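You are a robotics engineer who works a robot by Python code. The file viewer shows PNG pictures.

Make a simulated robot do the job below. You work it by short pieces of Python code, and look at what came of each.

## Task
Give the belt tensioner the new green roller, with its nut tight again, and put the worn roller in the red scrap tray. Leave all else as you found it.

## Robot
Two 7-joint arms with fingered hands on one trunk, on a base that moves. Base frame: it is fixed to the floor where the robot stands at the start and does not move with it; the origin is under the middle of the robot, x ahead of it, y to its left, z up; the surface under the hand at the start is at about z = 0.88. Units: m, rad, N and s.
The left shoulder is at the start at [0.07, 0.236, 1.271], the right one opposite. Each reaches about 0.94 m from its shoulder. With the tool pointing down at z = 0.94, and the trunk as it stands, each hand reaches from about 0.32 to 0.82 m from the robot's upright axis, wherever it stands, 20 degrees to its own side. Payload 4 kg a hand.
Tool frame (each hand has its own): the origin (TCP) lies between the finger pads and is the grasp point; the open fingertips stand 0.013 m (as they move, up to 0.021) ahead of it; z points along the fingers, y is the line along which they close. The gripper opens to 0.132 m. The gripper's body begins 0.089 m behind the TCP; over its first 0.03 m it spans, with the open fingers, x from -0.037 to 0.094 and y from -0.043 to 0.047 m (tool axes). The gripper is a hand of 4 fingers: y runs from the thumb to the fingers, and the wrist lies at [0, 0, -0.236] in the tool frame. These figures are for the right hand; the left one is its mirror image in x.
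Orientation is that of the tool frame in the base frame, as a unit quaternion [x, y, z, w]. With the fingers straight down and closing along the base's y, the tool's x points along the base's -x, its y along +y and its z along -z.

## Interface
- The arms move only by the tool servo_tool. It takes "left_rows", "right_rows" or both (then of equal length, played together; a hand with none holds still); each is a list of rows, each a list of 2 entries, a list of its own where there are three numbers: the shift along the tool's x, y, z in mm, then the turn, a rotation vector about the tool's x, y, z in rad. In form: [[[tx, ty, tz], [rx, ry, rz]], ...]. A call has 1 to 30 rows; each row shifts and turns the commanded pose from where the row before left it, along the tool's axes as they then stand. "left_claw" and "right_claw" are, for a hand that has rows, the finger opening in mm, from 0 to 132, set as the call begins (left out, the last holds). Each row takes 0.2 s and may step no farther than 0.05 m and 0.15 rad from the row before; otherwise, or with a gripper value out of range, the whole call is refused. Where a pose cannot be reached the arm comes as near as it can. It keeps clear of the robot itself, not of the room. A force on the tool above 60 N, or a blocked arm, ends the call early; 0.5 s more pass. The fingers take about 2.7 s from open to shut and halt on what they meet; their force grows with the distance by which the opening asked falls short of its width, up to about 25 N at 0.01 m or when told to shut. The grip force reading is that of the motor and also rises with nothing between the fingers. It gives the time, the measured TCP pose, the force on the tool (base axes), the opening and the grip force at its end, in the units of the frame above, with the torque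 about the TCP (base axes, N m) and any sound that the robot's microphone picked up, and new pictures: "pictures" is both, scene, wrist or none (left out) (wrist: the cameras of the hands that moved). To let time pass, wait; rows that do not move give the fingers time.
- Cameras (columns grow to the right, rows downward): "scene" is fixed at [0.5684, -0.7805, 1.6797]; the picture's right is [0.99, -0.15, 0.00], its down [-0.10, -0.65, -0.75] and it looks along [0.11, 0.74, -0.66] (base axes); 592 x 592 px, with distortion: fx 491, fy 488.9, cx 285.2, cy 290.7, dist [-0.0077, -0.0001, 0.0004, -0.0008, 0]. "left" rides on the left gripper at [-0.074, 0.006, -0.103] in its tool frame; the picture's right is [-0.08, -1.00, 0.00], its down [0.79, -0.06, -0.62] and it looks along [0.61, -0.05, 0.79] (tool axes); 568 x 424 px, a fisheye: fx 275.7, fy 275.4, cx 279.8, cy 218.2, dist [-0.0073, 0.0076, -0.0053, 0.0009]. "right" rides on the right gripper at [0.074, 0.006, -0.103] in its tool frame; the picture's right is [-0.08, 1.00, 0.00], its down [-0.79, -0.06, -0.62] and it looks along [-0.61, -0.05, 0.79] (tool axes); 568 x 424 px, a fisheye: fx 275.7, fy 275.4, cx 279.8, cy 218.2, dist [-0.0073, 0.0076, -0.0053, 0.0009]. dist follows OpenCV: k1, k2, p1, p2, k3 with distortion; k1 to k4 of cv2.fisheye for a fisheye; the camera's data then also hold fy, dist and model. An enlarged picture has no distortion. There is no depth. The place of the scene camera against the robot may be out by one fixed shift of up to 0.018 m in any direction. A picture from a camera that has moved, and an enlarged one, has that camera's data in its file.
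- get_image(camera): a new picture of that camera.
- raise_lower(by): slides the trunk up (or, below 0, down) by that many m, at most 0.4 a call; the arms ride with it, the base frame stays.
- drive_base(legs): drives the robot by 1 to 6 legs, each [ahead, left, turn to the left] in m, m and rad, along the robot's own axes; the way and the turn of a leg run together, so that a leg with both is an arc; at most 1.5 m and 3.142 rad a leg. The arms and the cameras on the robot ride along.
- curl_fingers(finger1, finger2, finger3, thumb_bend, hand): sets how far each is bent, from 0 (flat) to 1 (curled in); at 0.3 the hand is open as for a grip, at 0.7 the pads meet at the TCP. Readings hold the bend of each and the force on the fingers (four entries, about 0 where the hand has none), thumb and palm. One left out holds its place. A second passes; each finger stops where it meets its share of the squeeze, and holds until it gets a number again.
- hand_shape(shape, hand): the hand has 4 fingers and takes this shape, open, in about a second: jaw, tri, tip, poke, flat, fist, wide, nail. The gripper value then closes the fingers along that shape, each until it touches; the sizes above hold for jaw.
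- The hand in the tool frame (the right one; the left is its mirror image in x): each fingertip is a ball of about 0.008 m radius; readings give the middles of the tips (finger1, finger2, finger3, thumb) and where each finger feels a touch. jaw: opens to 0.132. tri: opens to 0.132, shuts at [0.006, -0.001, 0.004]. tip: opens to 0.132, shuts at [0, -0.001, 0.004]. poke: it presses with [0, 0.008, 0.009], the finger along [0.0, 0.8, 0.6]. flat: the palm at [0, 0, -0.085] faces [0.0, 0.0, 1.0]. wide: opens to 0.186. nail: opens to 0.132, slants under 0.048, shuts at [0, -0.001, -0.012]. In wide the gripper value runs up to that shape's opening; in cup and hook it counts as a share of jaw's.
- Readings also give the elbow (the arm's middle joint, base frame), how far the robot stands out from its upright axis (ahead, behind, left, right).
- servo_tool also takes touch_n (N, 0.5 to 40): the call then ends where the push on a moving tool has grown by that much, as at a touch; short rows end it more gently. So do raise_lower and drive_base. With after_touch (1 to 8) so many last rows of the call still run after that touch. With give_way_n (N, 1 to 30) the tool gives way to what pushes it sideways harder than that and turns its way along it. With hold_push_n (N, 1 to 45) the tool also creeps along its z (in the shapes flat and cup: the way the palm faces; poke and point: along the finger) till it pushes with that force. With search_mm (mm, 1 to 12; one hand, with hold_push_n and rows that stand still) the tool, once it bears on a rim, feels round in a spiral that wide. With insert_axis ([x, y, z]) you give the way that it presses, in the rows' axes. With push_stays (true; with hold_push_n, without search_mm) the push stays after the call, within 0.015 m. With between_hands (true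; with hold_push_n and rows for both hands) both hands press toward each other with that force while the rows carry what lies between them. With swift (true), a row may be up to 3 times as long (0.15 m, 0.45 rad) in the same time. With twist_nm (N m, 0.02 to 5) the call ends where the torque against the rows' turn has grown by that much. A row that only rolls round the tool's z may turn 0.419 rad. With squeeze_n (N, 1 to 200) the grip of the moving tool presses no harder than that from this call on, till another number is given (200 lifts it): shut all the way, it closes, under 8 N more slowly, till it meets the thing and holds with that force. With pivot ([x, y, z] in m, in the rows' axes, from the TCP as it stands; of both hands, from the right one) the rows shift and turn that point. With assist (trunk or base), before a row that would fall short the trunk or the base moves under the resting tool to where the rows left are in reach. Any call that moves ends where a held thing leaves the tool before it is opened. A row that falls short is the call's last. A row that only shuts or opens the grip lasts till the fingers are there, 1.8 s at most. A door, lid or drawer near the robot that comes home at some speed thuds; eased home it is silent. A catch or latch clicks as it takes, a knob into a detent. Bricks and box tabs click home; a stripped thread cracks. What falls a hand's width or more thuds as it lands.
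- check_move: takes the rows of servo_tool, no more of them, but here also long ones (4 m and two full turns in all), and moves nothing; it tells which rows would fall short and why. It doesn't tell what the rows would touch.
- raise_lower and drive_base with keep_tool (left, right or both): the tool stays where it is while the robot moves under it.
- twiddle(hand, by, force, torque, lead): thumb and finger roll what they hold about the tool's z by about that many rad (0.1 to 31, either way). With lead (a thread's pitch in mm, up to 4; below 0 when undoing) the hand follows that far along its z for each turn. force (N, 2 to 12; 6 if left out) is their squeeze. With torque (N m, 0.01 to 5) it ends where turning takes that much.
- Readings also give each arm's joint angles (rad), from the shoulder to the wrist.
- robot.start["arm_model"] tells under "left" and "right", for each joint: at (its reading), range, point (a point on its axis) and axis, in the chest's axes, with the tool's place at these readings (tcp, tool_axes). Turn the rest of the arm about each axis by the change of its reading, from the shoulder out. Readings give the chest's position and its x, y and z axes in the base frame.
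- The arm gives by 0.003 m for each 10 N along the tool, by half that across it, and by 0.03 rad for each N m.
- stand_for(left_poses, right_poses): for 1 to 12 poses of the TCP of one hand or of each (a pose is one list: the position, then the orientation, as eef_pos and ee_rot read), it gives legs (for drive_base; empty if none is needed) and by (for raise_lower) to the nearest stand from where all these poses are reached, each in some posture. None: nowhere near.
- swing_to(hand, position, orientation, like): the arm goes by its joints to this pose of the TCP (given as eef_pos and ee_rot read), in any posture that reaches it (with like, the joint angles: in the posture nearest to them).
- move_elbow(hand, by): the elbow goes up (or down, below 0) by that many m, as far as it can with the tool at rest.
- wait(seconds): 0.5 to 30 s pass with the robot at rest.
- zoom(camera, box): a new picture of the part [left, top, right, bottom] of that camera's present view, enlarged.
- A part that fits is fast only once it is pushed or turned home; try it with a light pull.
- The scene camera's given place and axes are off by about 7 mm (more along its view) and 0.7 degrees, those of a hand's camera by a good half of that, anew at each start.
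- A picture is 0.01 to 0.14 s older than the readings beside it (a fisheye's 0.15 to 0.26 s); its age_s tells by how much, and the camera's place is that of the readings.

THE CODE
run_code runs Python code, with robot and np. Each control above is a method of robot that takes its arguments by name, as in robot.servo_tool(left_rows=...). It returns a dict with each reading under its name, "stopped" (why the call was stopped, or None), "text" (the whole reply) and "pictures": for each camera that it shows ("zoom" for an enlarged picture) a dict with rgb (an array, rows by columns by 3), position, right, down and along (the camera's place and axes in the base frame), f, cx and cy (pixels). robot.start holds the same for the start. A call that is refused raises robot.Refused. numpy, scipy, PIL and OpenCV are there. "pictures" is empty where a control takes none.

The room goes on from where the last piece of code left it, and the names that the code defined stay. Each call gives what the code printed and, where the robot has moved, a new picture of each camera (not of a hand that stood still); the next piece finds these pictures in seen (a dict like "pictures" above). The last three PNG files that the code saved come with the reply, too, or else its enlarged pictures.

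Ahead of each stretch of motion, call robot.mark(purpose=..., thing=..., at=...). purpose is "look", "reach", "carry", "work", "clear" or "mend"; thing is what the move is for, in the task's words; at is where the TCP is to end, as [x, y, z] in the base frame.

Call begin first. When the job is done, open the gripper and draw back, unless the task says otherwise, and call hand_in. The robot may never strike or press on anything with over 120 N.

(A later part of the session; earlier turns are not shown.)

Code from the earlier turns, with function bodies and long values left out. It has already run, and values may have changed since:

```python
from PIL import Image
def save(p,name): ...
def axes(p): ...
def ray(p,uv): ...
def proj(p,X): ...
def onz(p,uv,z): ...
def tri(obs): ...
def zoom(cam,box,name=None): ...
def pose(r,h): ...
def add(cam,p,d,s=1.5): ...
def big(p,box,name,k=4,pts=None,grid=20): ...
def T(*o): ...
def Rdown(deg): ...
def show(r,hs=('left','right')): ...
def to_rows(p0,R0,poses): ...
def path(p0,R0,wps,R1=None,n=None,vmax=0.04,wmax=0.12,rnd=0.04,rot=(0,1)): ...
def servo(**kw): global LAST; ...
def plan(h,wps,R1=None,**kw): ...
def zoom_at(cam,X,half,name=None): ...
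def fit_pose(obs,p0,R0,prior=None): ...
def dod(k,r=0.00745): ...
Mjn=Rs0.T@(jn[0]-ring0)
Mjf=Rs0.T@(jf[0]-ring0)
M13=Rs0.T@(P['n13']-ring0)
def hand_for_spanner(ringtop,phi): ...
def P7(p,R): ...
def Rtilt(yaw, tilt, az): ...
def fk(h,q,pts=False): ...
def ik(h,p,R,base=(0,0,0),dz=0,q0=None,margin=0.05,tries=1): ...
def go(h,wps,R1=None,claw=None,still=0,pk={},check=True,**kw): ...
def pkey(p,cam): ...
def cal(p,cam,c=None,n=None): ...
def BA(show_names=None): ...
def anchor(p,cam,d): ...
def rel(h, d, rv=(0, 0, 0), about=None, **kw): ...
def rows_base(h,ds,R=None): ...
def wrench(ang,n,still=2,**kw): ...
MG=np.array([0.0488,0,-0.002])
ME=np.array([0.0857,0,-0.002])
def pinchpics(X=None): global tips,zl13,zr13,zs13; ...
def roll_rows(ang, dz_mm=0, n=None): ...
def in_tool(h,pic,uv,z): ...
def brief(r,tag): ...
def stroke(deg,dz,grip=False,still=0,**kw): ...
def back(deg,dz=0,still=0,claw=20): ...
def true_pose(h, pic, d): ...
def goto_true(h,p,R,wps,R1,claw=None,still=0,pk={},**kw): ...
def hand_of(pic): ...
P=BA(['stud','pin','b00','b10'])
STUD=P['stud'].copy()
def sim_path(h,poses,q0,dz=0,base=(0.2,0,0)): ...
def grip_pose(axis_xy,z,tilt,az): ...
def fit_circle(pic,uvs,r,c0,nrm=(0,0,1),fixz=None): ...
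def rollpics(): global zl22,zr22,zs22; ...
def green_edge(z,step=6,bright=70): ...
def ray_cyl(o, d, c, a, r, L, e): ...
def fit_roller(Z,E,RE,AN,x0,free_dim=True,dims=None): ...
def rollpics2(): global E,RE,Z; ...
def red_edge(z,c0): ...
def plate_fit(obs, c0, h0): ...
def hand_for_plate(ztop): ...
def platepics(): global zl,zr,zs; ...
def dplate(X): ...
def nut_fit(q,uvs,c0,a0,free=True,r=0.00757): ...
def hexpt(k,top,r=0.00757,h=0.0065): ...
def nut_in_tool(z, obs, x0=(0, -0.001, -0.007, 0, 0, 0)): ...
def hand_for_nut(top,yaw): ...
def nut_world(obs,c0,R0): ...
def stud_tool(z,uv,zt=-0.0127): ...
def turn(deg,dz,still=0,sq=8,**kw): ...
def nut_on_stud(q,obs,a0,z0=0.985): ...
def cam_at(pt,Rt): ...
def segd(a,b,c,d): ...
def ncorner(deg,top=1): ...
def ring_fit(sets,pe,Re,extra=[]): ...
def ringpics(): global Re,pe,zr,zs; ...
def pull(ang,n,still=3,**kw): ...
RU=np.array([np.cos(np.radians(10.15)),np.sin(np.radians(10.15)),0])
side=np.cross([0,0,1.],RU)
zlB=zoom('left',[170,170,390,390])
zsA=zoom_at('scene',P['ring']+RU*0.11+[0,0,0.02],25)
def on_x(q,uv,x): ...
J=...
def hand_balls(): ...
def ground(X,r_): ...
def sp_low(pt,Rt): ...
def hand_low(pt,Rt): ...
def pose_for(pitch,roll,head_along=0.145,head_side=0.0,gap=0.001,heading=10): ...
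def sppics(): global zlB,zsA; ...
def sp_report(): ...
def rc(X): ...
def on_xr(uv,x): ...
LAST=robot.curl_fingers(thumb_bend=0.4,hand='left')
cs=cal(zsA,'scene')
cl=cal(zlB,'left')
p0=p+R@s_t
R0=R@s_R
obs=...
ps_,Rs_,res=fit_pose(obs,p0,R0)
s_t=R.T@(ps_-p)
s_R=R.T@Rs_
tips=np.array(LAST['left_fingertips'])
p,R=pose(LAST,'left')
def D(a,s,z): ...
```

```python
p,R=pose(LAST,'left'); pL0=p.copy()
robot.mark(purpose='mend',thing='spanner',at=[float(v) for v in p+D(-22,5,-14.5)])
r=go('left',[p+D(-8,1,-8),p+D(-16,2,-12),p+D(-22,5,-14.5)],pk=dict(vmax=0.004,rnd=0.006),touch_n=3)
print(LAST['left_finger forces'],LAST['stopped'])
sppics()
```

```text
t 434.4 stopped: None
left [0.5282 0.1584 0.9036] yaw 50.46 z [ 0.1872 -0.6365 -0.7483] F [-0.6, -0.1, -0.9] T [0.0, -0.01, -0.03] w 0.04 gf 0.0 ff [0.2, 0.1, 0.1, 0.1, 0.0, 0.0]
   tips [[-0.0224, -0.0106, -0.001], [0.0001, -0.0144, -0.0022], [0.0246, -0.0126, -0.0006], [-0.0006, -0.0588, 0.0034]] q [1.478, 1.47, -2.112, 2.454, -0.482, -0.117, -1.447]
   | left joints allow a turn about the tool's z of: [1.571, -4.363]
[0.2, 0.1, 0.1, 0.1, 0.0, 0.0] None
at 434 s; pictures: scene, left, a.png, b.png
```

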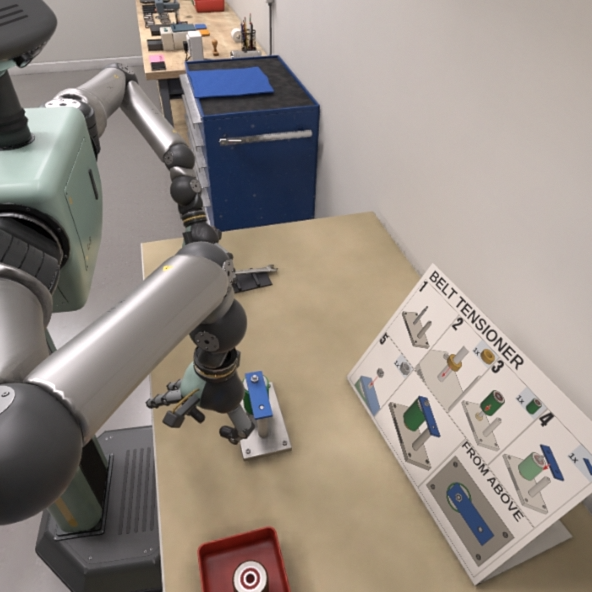

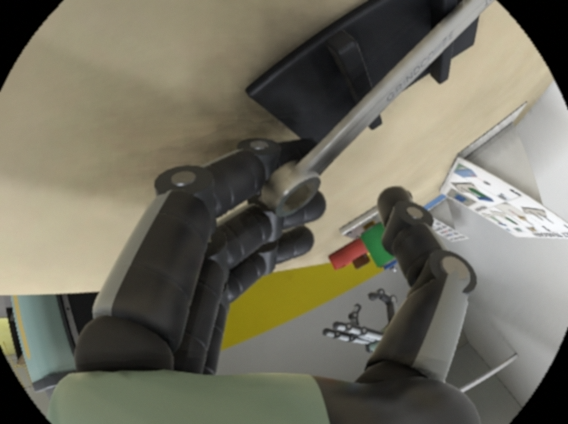

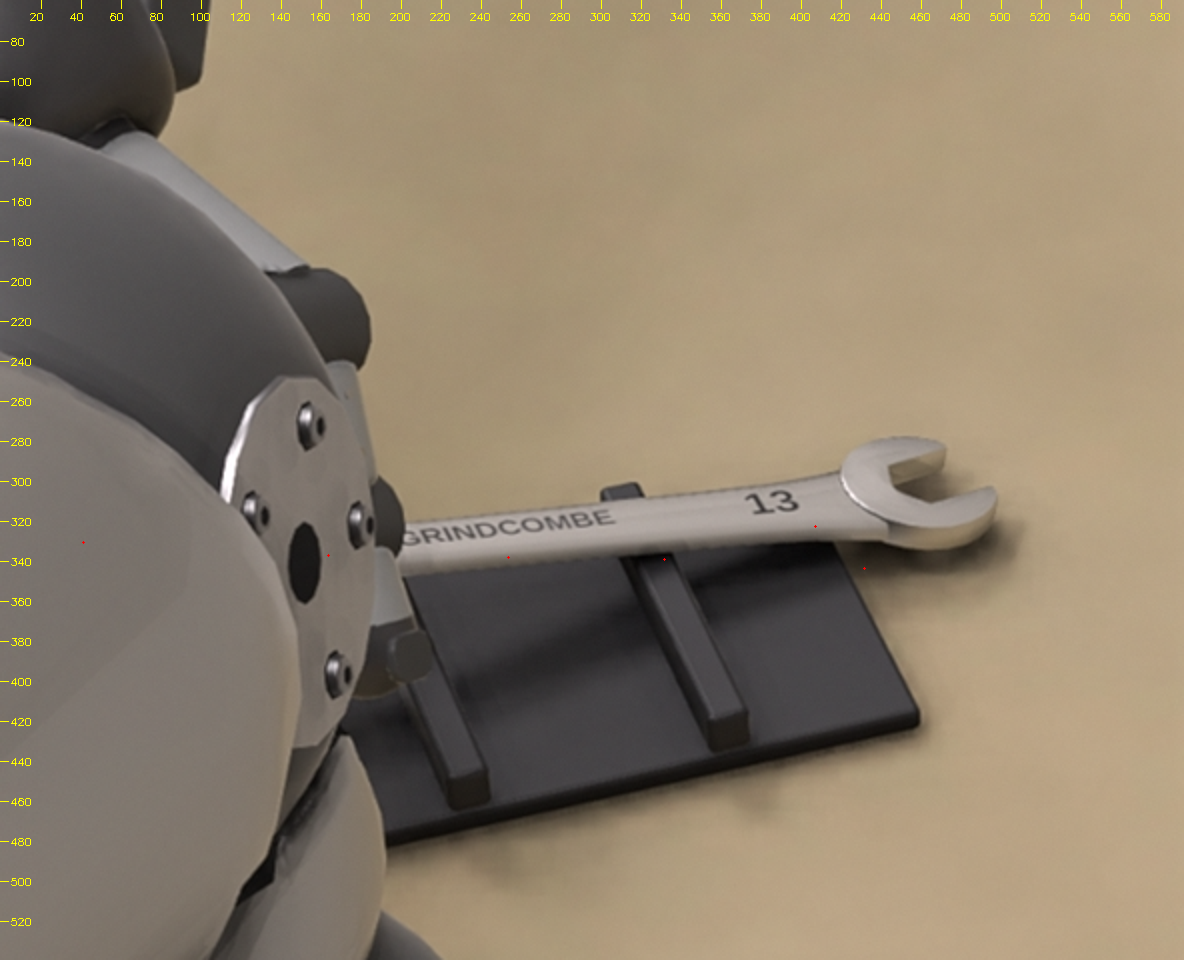

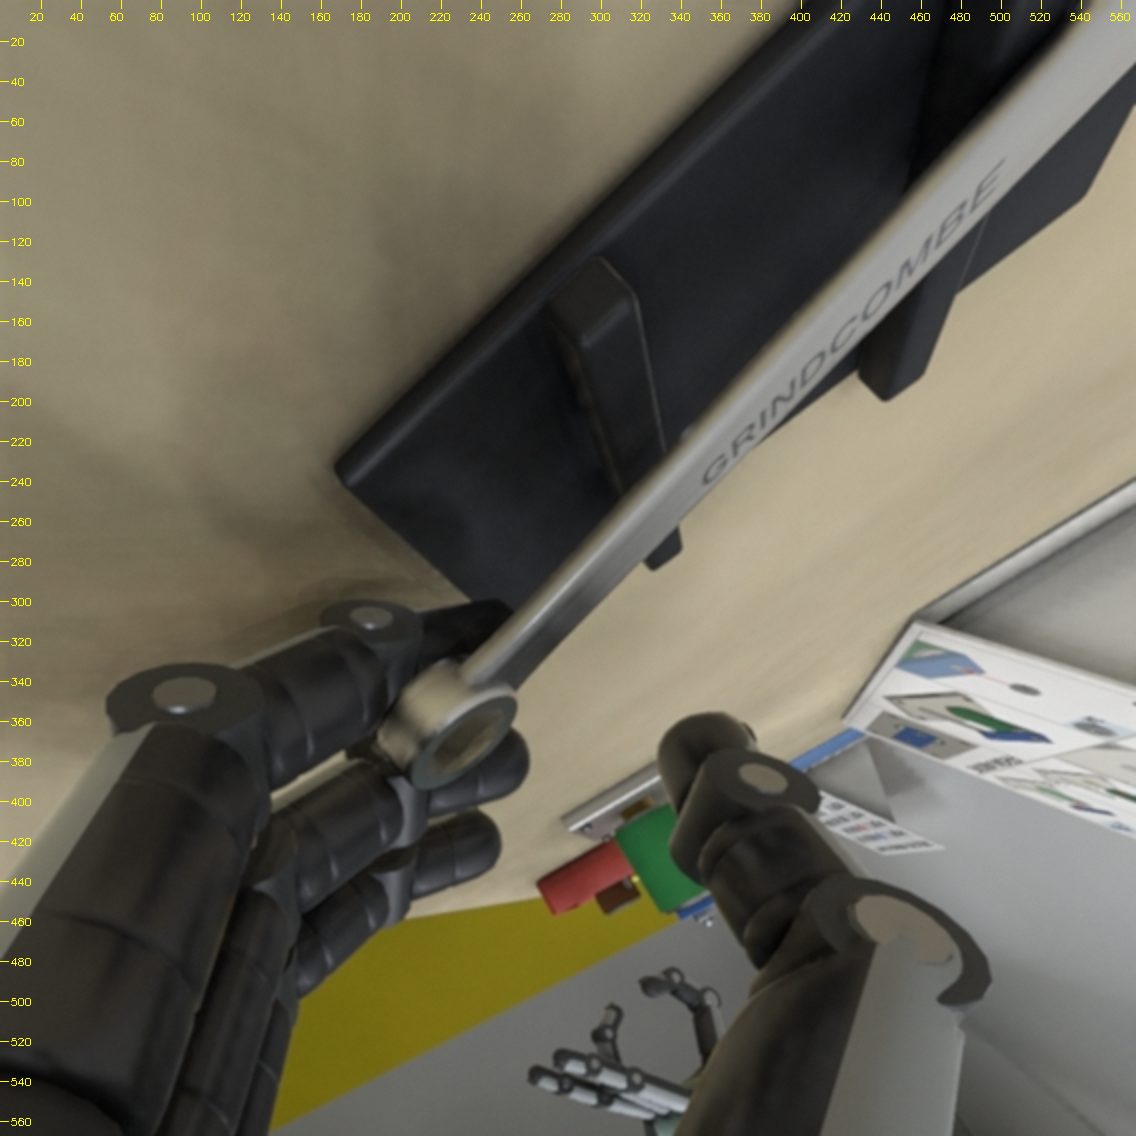

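```python
p,R=pose(LAST,'left')
cs=cal(zsA,'scene'); cl=cal(zlB,'left')
obs=[(cs,M13,np.array([385.5,310.]),1.5),(cs,ME,np.array([301,318.]),1.5),(cs,MG,np.array([205,328.]),1.5),(cs,Mjn,np.array([496,305.]),2),(cs,Mjf,np.array([471,283.]),2),
     (cl,ME,np.array([491,91.]),3),(cl,MG,np.array([357,236.]),3),(cl,(0,0,0),np.array([232,367.]),3)]
ps_,Rs_,res=fit_pose(obs,ps_,Rs_)
print(np.round(res,1))
print('ring',rc(ps_),'jaw n',rc(ps_+Rs_@Mjn),'jaw f',rc(ps_+Rs_@Mjf))
print('heading',np.degrees(np.arctan2(Rs_[1,0],Rs_[0,0])),'pitch',np.degrees(np.arcsin(-Rs_[2,0])),'roll',np.degrees(np.arcsin(Rs_[2,1])))
for x in (0.04,0.05,0.08,0.09,0.1): print(x,rc(ps_+Rs_@[x,0,-0.002]))
s_t=R.T@(ps_-p); s_R=R.T@Rs_
tips=np.array(LAST['left_fingertips'])
for t in tips: print(rc(p+R@t))
print('f1 dist',rc(p+R@np.r_[-0.023,J['f1 dist'][1:]]),'cap',rc(p+R@J['f1 dist']))
print('rib ends', rc(onz(cs,(311,303),0.8935)), rc(onz(cs,(363,415),0.8935)))
for d in [(-12,2,0),(-22,6,0),(-25,10,0),(-16,16,0),(-30,6,0)]:
    print(d,robot.check_move(left_rows=plan('left',[p+D(*d)],None,n=3))['text'][:120].split('\n')[0])
```

```text
[ 0.   0.6 -0.3  0.8 -0.7  0.2 -0.8 -0.7  0.5  0.   1.1  0.6  0.5 -1.4  0.1  0.8]
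ring [ 7.9955 14.7218 36.678 ] jaw n [166.8396  20.0128   6.823 ] jaw f [162.5295  33.8692   7.2343]
heading 12.634746039127315 pitch 9.915629311029136 roll 3.515997915519714
0.04 [47.0121 16.5395 27.8238]
0.05 [56.8535 16.9666 26.1018]
0.08 [86.3776 18.2478 20.9359]
0.09 [96.219  18.6748 19.2139]
0.1 [106.0603  19.1019  17.4919]
[14.7805  0.9775 19.5997]
[  2.0911 -13.0879  32.3775]
[-15.8331 -27.4769  41.1939]
[ 35.2492 -37.6389  49.7269]
f1 dist [-2.8988 18.5248 13.9668] cap [ 3.2473 23.7396  9.9629]
rib ends [100.0911  34.0386  13.5   ] [100.2955 -32.7677  13.5   ]
(-12, 2, 0) every row is in reach
(-22, 6, 0) every row is in reach
(-25, 10, 0) every row is in reach
(-16, 16, 0) every row is in reach
(-30, 6, 0) every row is in reach
at 434 s; pictures: scene
```

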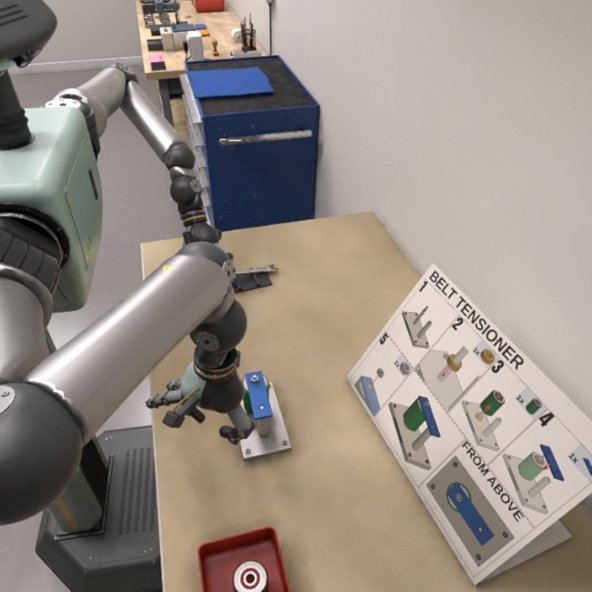

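```python
p,R=pose(LAST,'left')
robot.mark(purpose='mend',thing='spanner',at=[float(v) for v in p+D(-28,-6,0.5)])
r=go('left',[p+D(-28,-6,0.5)],pk=dict(vmax=0.004),touch_n=3)
print(LAST['left_finger forces'],LAST['stopped'],[l for l in LAST['text'].split('\n') if 'sound' in l or 'micro' in l])
sppics()
```

```text
t 437.1 stopped: None
left [0.5029 0.1474 0.9057] yaw 50.46 z [ 0.1872 -0.6365 -0.7483] F [-0.4, 0.2, 0.1] T [0.01, -0.01, -0.02] w 0.04 gf 0.1 ff [0.0, 0.0, 0.0, 0.0, 0.0, 0.0]
   tips [[-0.0224, -0.0106, -0.001], [0.0001, -0.0144, -0.0022], [0.0246, -0.0126, -0.0006], [-0.0006, -0.0588, 0.0034]] q [1.072, 1.497, -1.747, 2.517, -0.487, -0.187, -1.475]
   | left joints allow a turn about the tool's z of: [0.698, -0.698]
[0.0, 0.0, 0.0, 0.0, 0.0, 0.0] None []
at 437 s; pictures: scene, left, a.png, b.png
```

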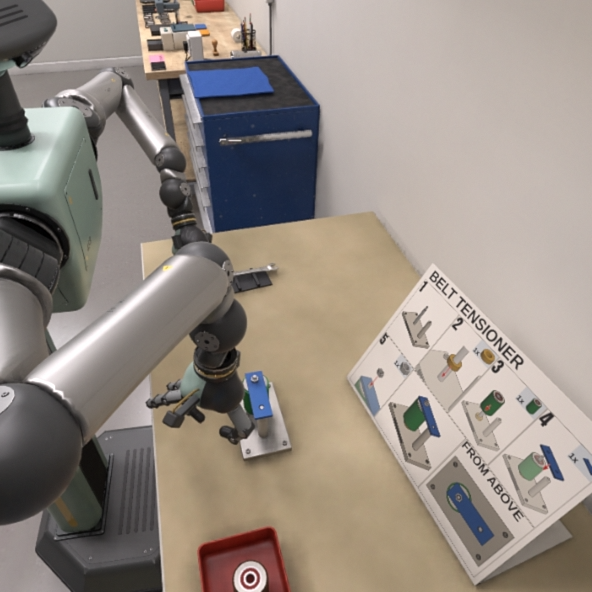

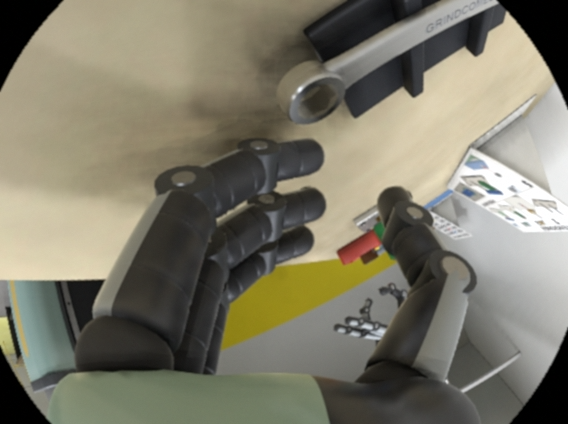

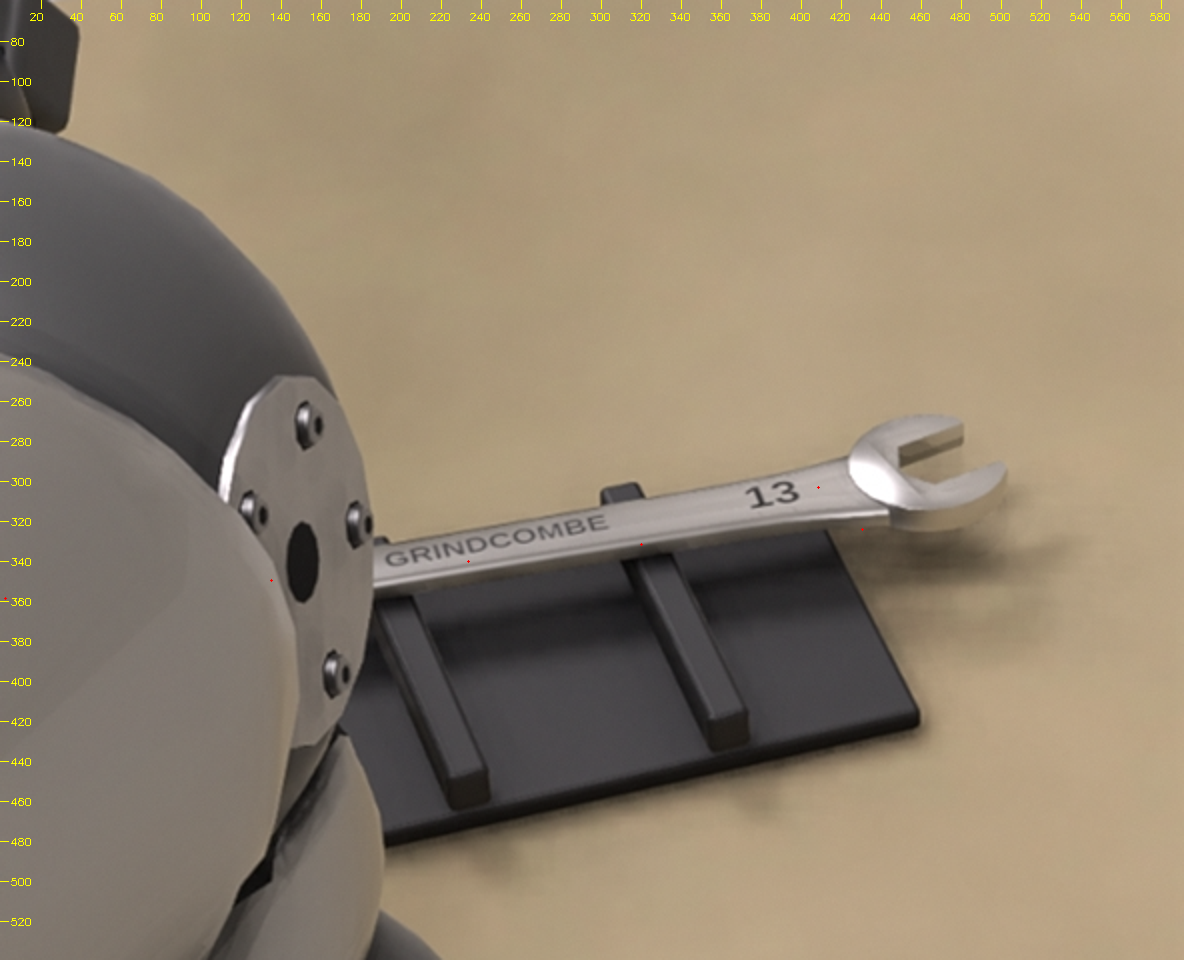

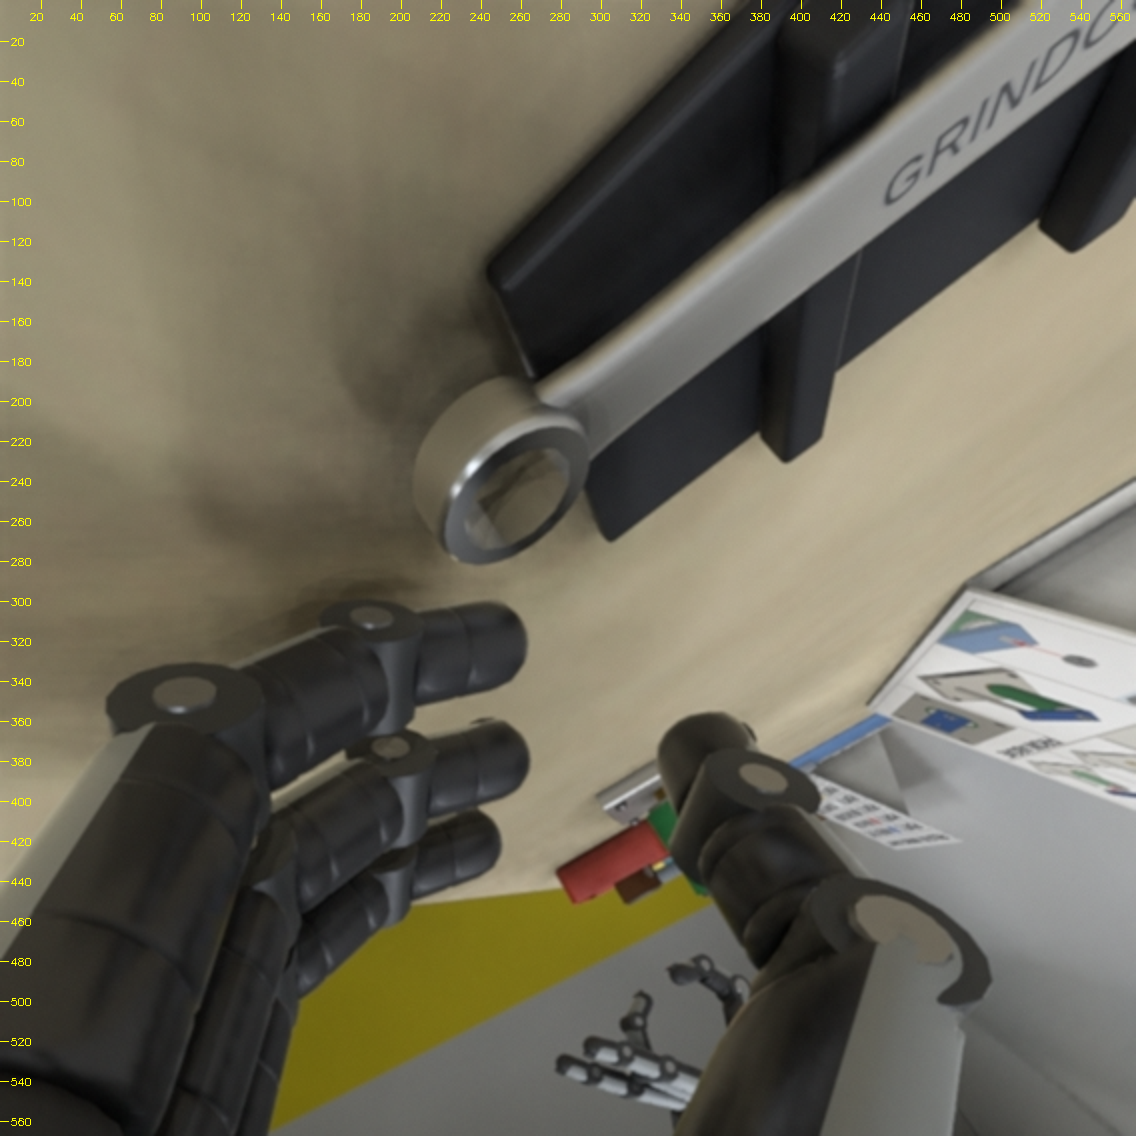

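```python
p,R=pose(LAST,'left')
cs=cal(zsA,'scene'); cl=cal(zlB,'left')
obs=[(cs,M13,np.array([386,306.]),1.5),(cs,ME,np.array([298,320.5]),1.5),(cs,MG,np.array([198,338.5]),1.5),(cs,Mjn,np.array([502,291.]),2),(cs,Mjf,np.array([481,271.]),2),
     (cl,MG,np.array([451,91.]),3),(cl,(0,0,0),np.array([256,246.]),3)]
ps_,Rs_,res=fit_pose(obs,ps_,Rs_)
print(np.round(res,1))
print('ring',rc(ps_),'mid',rc(ps_+Rs_@[0.08,0,-0.002]))
print('heading',np.degrees(np.arctan2(Rs_[1,0],Rs_[0,0])),'pitch',np.degrees(np.arcsin(-Rs_[2,0])),'roll',np.degrees(np.arcsin(Rs_[2,1])))
print('STUD',STUD,'right',pose(LAST,'right'))
for w in ([p+[0,0.025,0.04]],[p+[0,0.025,0.04],p+[0,0.13,0.13]],[p+[0,0.025,0.04],p+[-0.02,0.17,0.13]],[p+[0.005,0.03,0.04],p+[0.02,0.15,0.13]]):
    print(np.round(w[-1],3),robot.check_move(left_rows=plan('left',w,None,vmax=0.03))['text'][:400].split('\n')[0])
```

```text
[ 0.8 -0.1  0.5 -0.2  0.9 -1.5 -0.4 -0.1  0.5  0.  -2.6 -0.2 -0.1  0.6]
ring [ 6.066  24.9897 21.256 ] mid [85.8956 20.0401 18.6591]
heading 6.5652312977457346 pitch 0.4279716219203705 roll 1.4759545944539092
STUD [ 0.5943 -0.2116  0.9889] right (array([ 0.5141, -0.3244,  1.0112]), array([[-0.6119, -0.7821, -0.118 ],
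       [-0.7873,  0.6166, -0.0041],
       [ 0.076 ,  0.0903, -0.993 ]]))
[0.503 0.172 0.946] left hand would fall short: row 1, 2 (row 1: joint 4 at its end (1 is at the shoulder); short by 0.028 m and 0.0 rad; the last pose is in reach with the trunk moved by 0.05 m; with assist the robot looks for a place from which the rows are in reach)
[0.503 0.277 1.036] left hand would fall short: row 1, 2, 3 (row 1: joint 4 at its end (1 is at the shoulder); short by 0.008 m and 0.0 rad; another posture of the arm reaches the last pose; with assist the robot looks for a place from which the rows are in reach)
[0.483 0.317 1.036] left hand would fall short: row 1, 2, 3 (row 1: joint 4 at its end (1 is at the shoulder); short by 0.009 m and 0.0 rad; another posture of the arm reaches the last pose; with assist the robot looks for a place from which the rows are in reach)
[0.523 0.297 1.036] left hand would fall short: row 1, 2 (row 1: joint 4 at its end (1 is at the shoulder); short by 0.009 m and 0.0 rad; another posture of the arm reaches the last pose; with assist the robot looks for a place from which the rows are in reach)
at 437 s; pictures: scene
```

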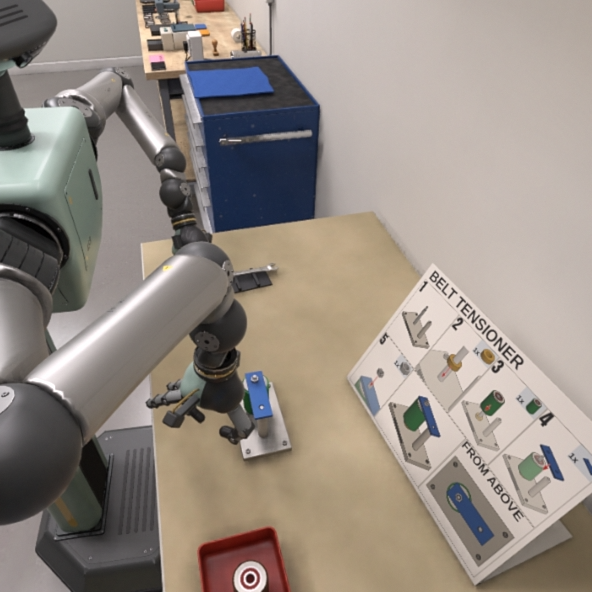

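```python
p,R=pose(LAST,'left')
robot.mark(purpose='clear',thing='spanner',at=[float(v) for v in p+[0,0,0.12]])
LAST=robot.raise_lower(by=0.12); show(LAST,('left','right'))
pl,Rl=pose(LAST,'left'); pr,Rr=pose(LAST,'right')
for dl,dr in (([0.01,0.10,0.0],[0.0,-0.09,0.0]),([0.02,0.12,0.0],[0.01,-0.11,0.0]),([0.03,0.10,0.0],[0.02,-0.10,0.0])):
    rl=plan('left',[pl+dl],None,n=9); rr=plan('right',[pr+dr],None,n=9)
    print(dl,dr,robot.check_move(left_rows=rl,right_rows=rr)['text'][:400].split('\n')[0])
zF=zoom_at('scene',STUD+[0,-0.02,-0.05],60,'a.png')
zS=zoom_at('scene',P['ring']+RU*0.085+[0,0,0.025],50,'b.png')
zT=zoom_at('scene',np.array([0.552,-0.531,0.92]),60,'c.png')
```

```text
t 439.0 stopped: None
left [0.5039 0.1491 1.0244] yaw 50.37 z [ 0.1842 -0.6365 -0.749 ] F [-0.4, -0.1, 0.3] T [0.01, 0.02, 0.01] w 0.04 gf 0.1 ff [0.1, 0.0, 0.0, 0.0, 0.0, 0.1]
   tips [[-0.0224, -0.0106, -0.001], [0.0001, -0.0144, -0.0022], [0.0246, -0.0126, -0.0006], [-0.0006, -0.0588, 0.0034]] q [1.1, 1.497, -1.773, 2.515, -0.485, -0.185, -1.475]
right [ 0.5154 -0.3229  1.1302] yaw 52.11 z [-0.1223 -0.004  -0.9925] F [0.1, 0.5, 0.4] T [-0.03, 0.02, 0.01] w 0.0302 gf 0.1 ff [0.1, 0.0, 0.1, 0.1, 0.1, 0.0]
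   tips [[0.0231, 0.1024, -0.0119], [0.0, 0.0229, -0.0117], [-0.023, 0.0994, -0.0088], [-0.0001, -0.0247, -0.0136]] q [2.349, 1.213, -2.274, 2.468, -1.452, 0.295, 0.258]
[0.01, 0.1, 0.0] [0.0, -0.09, 0.0] right hand would fall short: row 5, 6, 7, 8 (row 5: joint 3, 5 at its end (1 is at the shoulder); short by 0.013 m and 0.0 rad; another posture of the arm reaches the last pose; with assist the robot looks for a place from which the rows are in reach)
[0.02, 0.12, 0.0] [0.01, -0.11, 0.0] right hand would fall short: row 4, 5, 6, 7, 8 (row 4: joint 3, 5 at its end (1 is at the shoulder); short by 0.006 m and 0.0 rad; another posture of the arm reaches the last pose; with assist the robot looks for a place from which the rows are in reach)
[0.03, 0.1, 0.0] [0.02, -0.1, 0.0] right hand would fall short: row 5, 6, 7, 8 (row 5: joint 3, 5 at its end (1 is at the shoulder); short by 0.012 m and 0.0 rad; another posture of the arm reaches the last pose; with assist the robot looks for a place from which the rows are in reach)
at 439 s; pictures: scene, right, left, a.png, b.png, c.png
```

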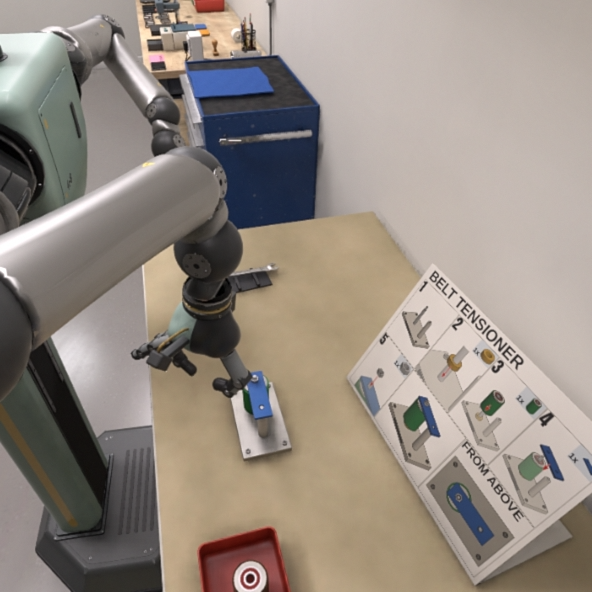

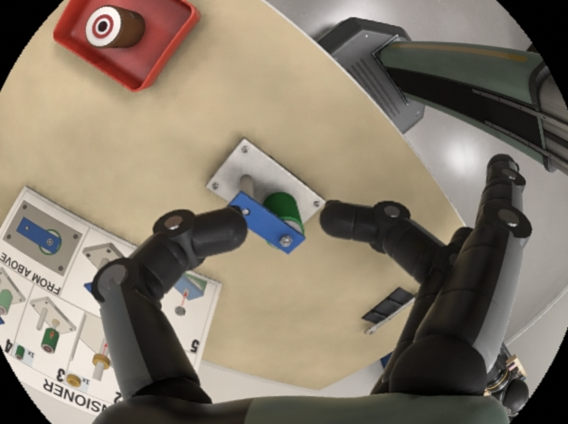

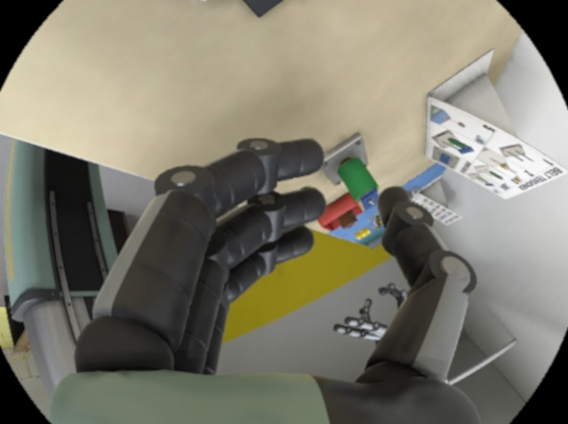

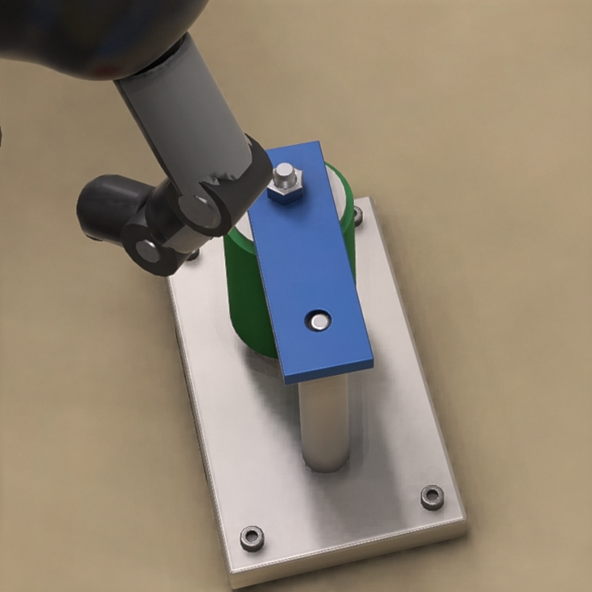

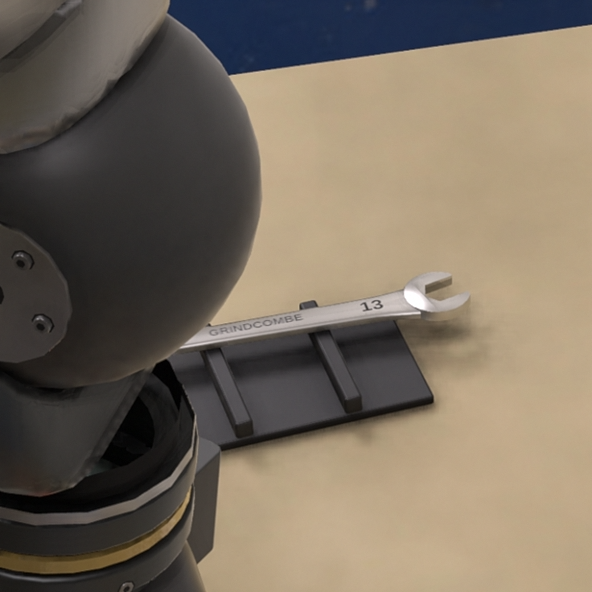

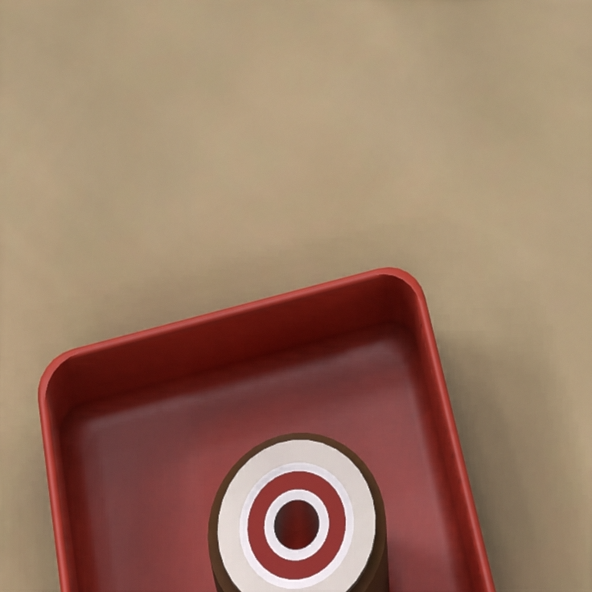

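```python
s0=np.asarray(robot.start['pictures']['scene']['rgb']).astype(np.uint8)
s1=np.asarray(robot.get_image(camera='scene')['pictures']['scene']['rgb']).astype(np.uint8)
Image.fromarray(np.hstack([s0,s1])).resize((1776,888),Image.BICUBIC).save('a.png')
zc=zoom('scene',[340,250,592,592])
z1=zoom('right',[200,140,330,270]); z2=zoom('left',[310,125,400,215]); z3=zoom('right',[345,270,425,350])
Image.fromarray(np.asarray(zc['rgb']).astype(np.uint8)).resize((np.asarray(zc['rgb']).shape[1]*2,np.asarray(zc['rgb']).shape[0]*2),Image.BICUBIC).save('b.png')
Image.fromarray(np.hstack([np.asarray(z['rgb']).astype(np.uint8) for z in (z1,z2,z3)])).save('c.png')
```

```text
at 439 s; pictures: a.png, b.png, c.png
```

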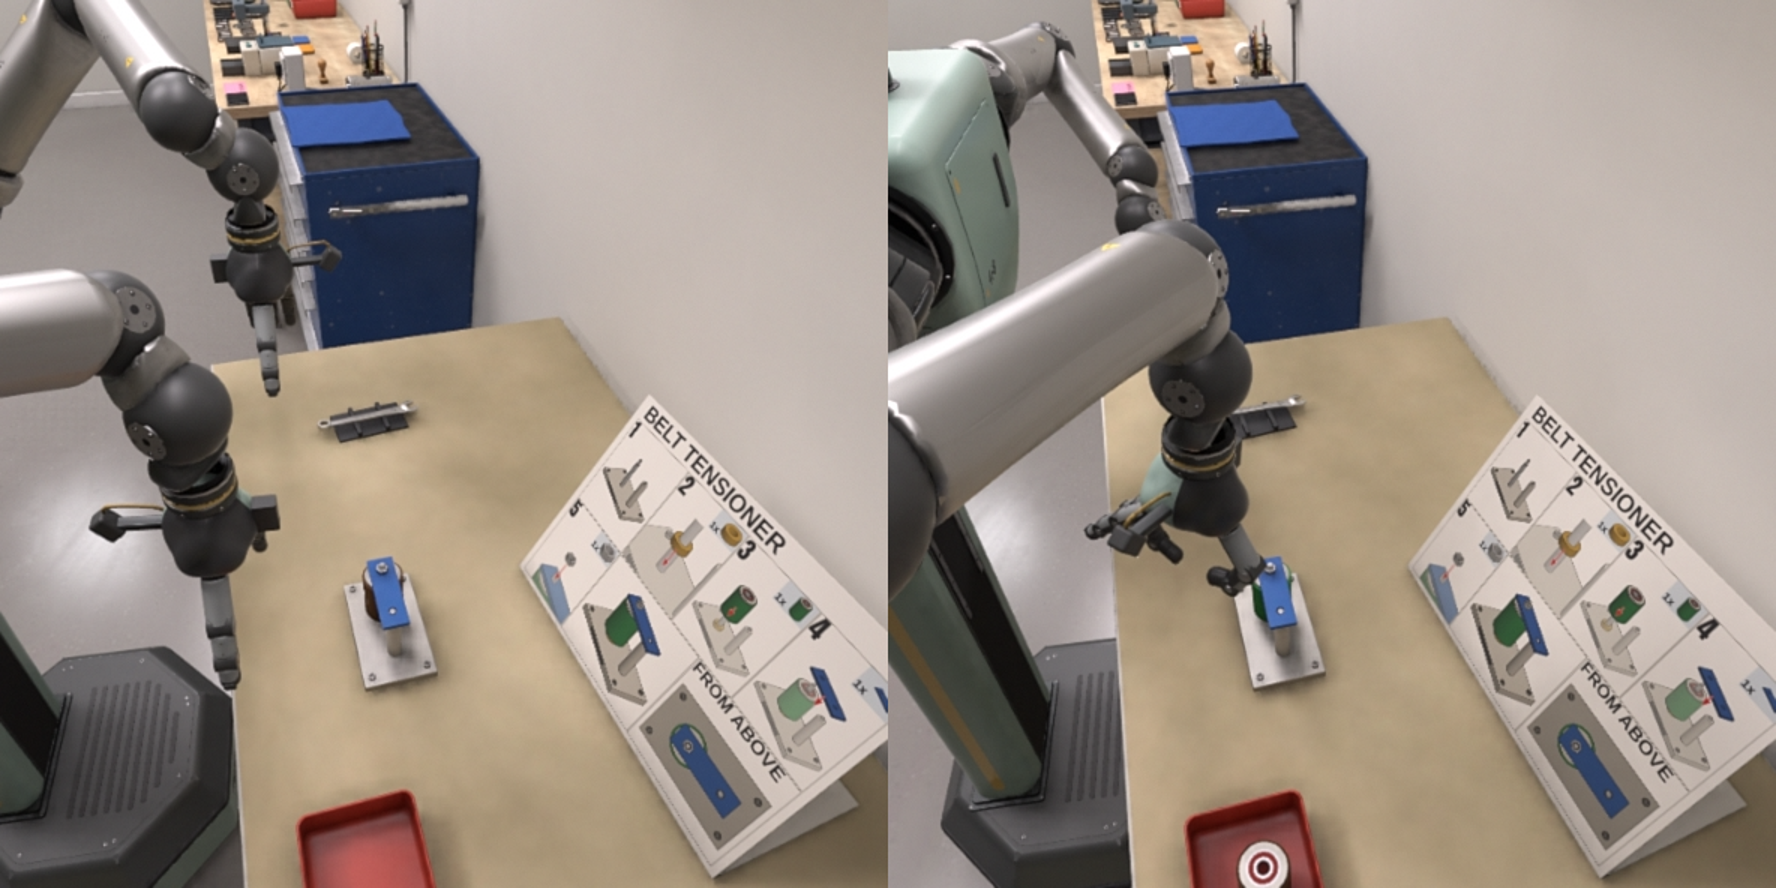

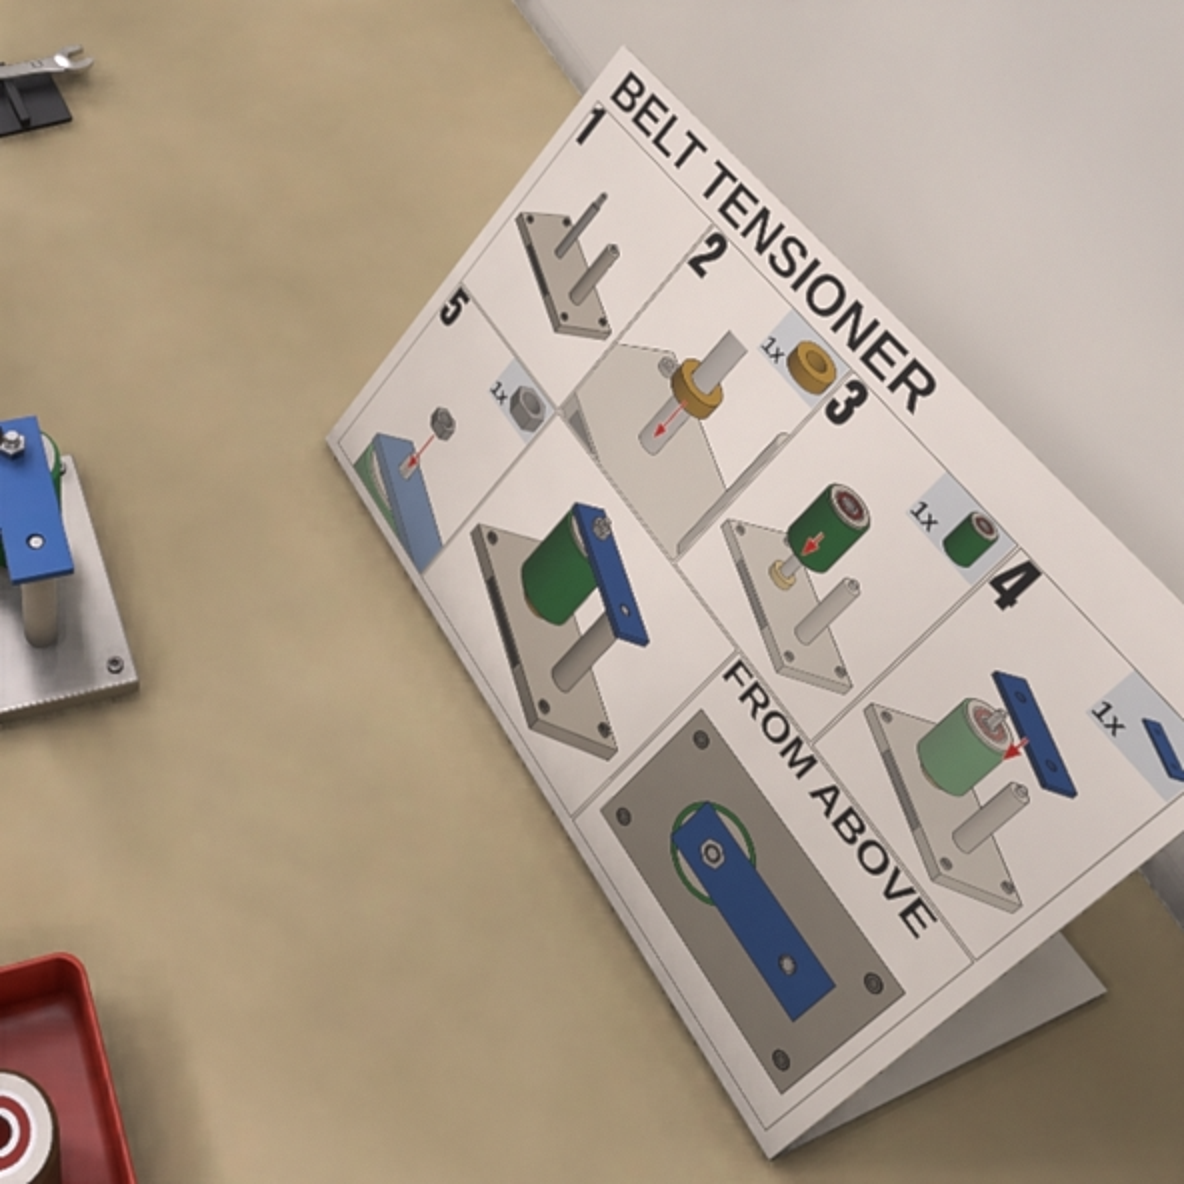

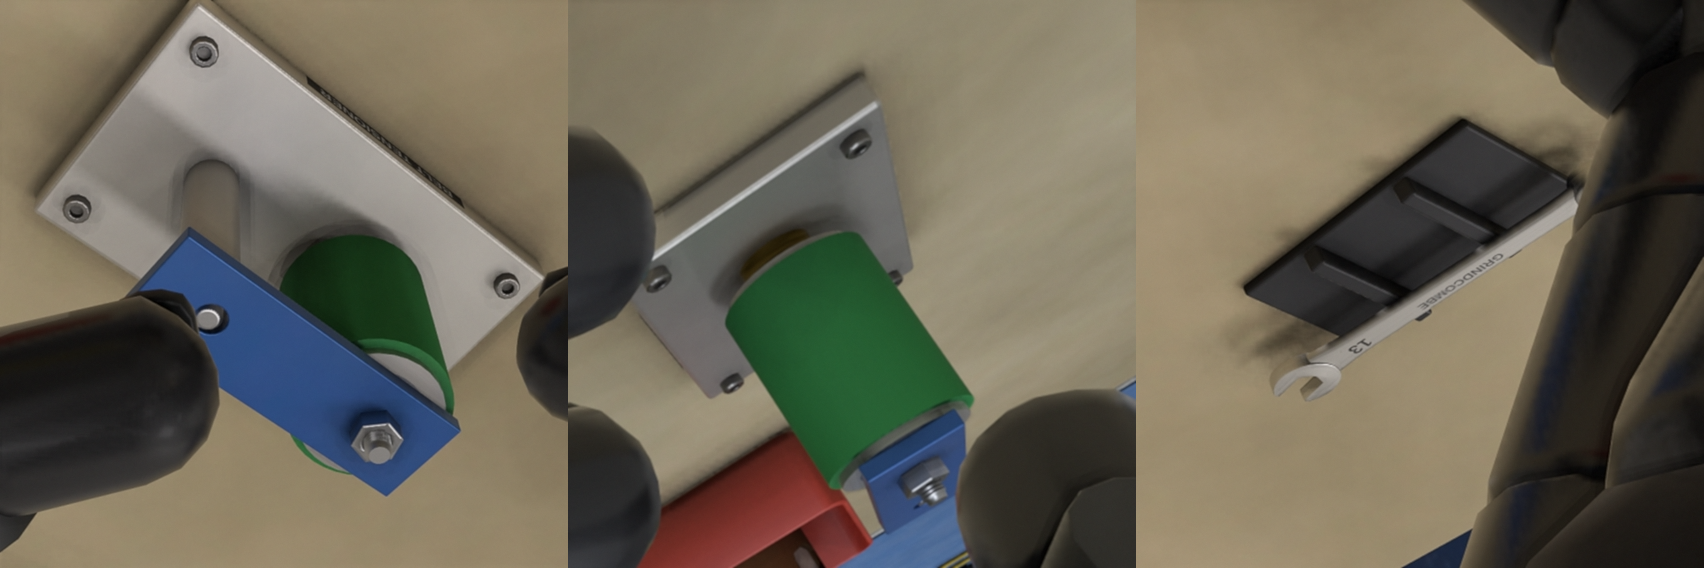

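```python
pl,Rl=pose(LAST,'left')
tgt=pl+[0.01,0.09,0.0]
robot.mark(purpose='clear',thing='spanner',at=[float(v) for v in tgt])
r=go('left',[tgt],claw=110,pk=dict(n=9))
show(LAST,('right',))
z3=zoom('right',[345,270,425,350],'a.png')
zS=zoom_at('scene',P['ring']+RU*0.085+[0,0,0.025],50,'b.png')
```

```text
t 441.5 stopped: None
left [0.5143 0.2376 1.0238] yaw 50.37 z [ 0.1842 -0.6365 -0.749 ] F [0.4, 0.2, -0.6] T [-0.01, 0.0, 0.03] w 0.1104 gf 0.1 ff [0.0, 0.0, 0.1, 0.0, 0.0, 0.1]
   tips [[-0.0228, 0.0615, 0.0065], [0.0003, 0.0622, 0.0067], [0.0229, 0.0617, 0.0062], [0.0005, -0.0647, 0.0048]] q [1.093, 1.71, -1.716, 2.389, -0.543, 0.115, -1.625]
   | left joints allow a turn about the tool's z of: [1.222, -4.538]
t 441.5 stopped: None
right [ 0.5151 -0.3226  1.1307] yaw 52.15 z [-0.1206 -0.0032 -0.9927] F [0.3, 0.4, -1.3] T [0.03, 0.02, 0.01] w 0.0302 gf 0.1 ff [0.0, 0.0, 0.1, 0.0, 0.0, 0.1]
   tips [[0.0231, 0.1024, -0.0119], [0.0, 0.0229, -0.0117], [-0.023, 0.0994, -0.0088], [-0.0001, -0.0247, -0.0136]] q [2.349, 1.213, -2.274, 2.468, -1.452, 0.297, 0.257]
   | left joints allow a turn about the tool's z of: [1.222, -4.538]
at 442 s; pictures: scene, left, a.png, b.png
```

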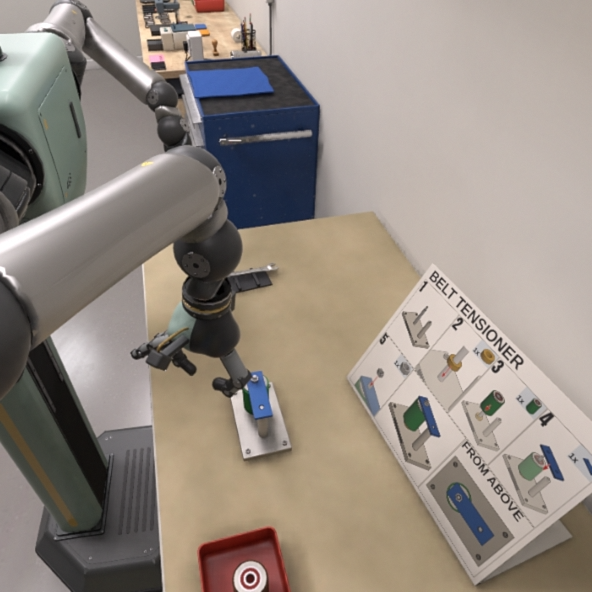

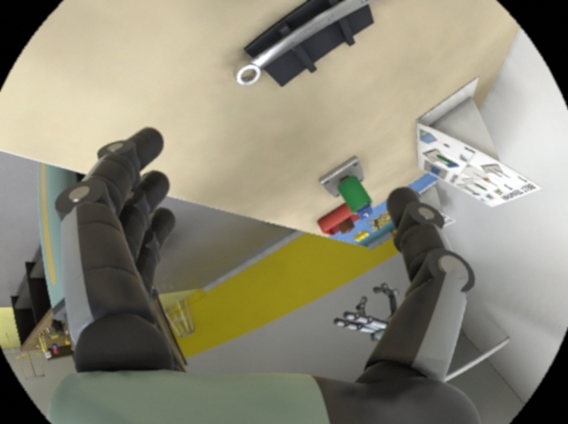

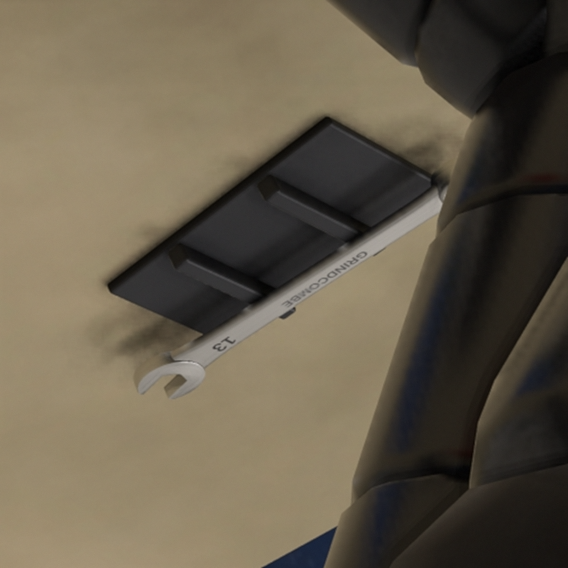

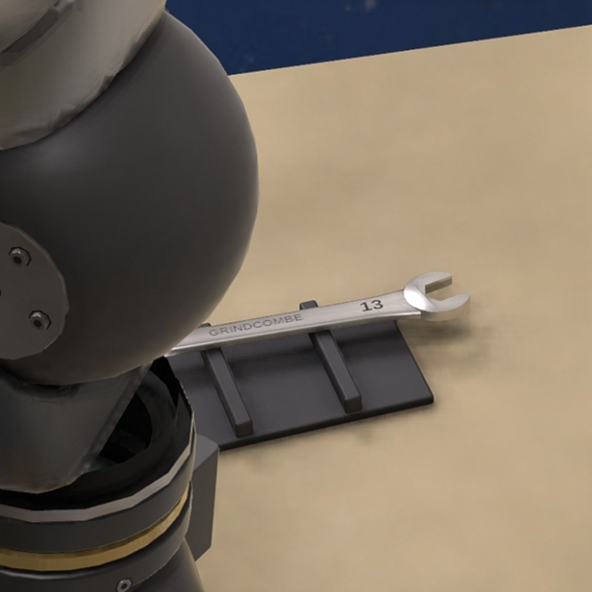

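Request:
hand_in()

```text
Handed in.
```

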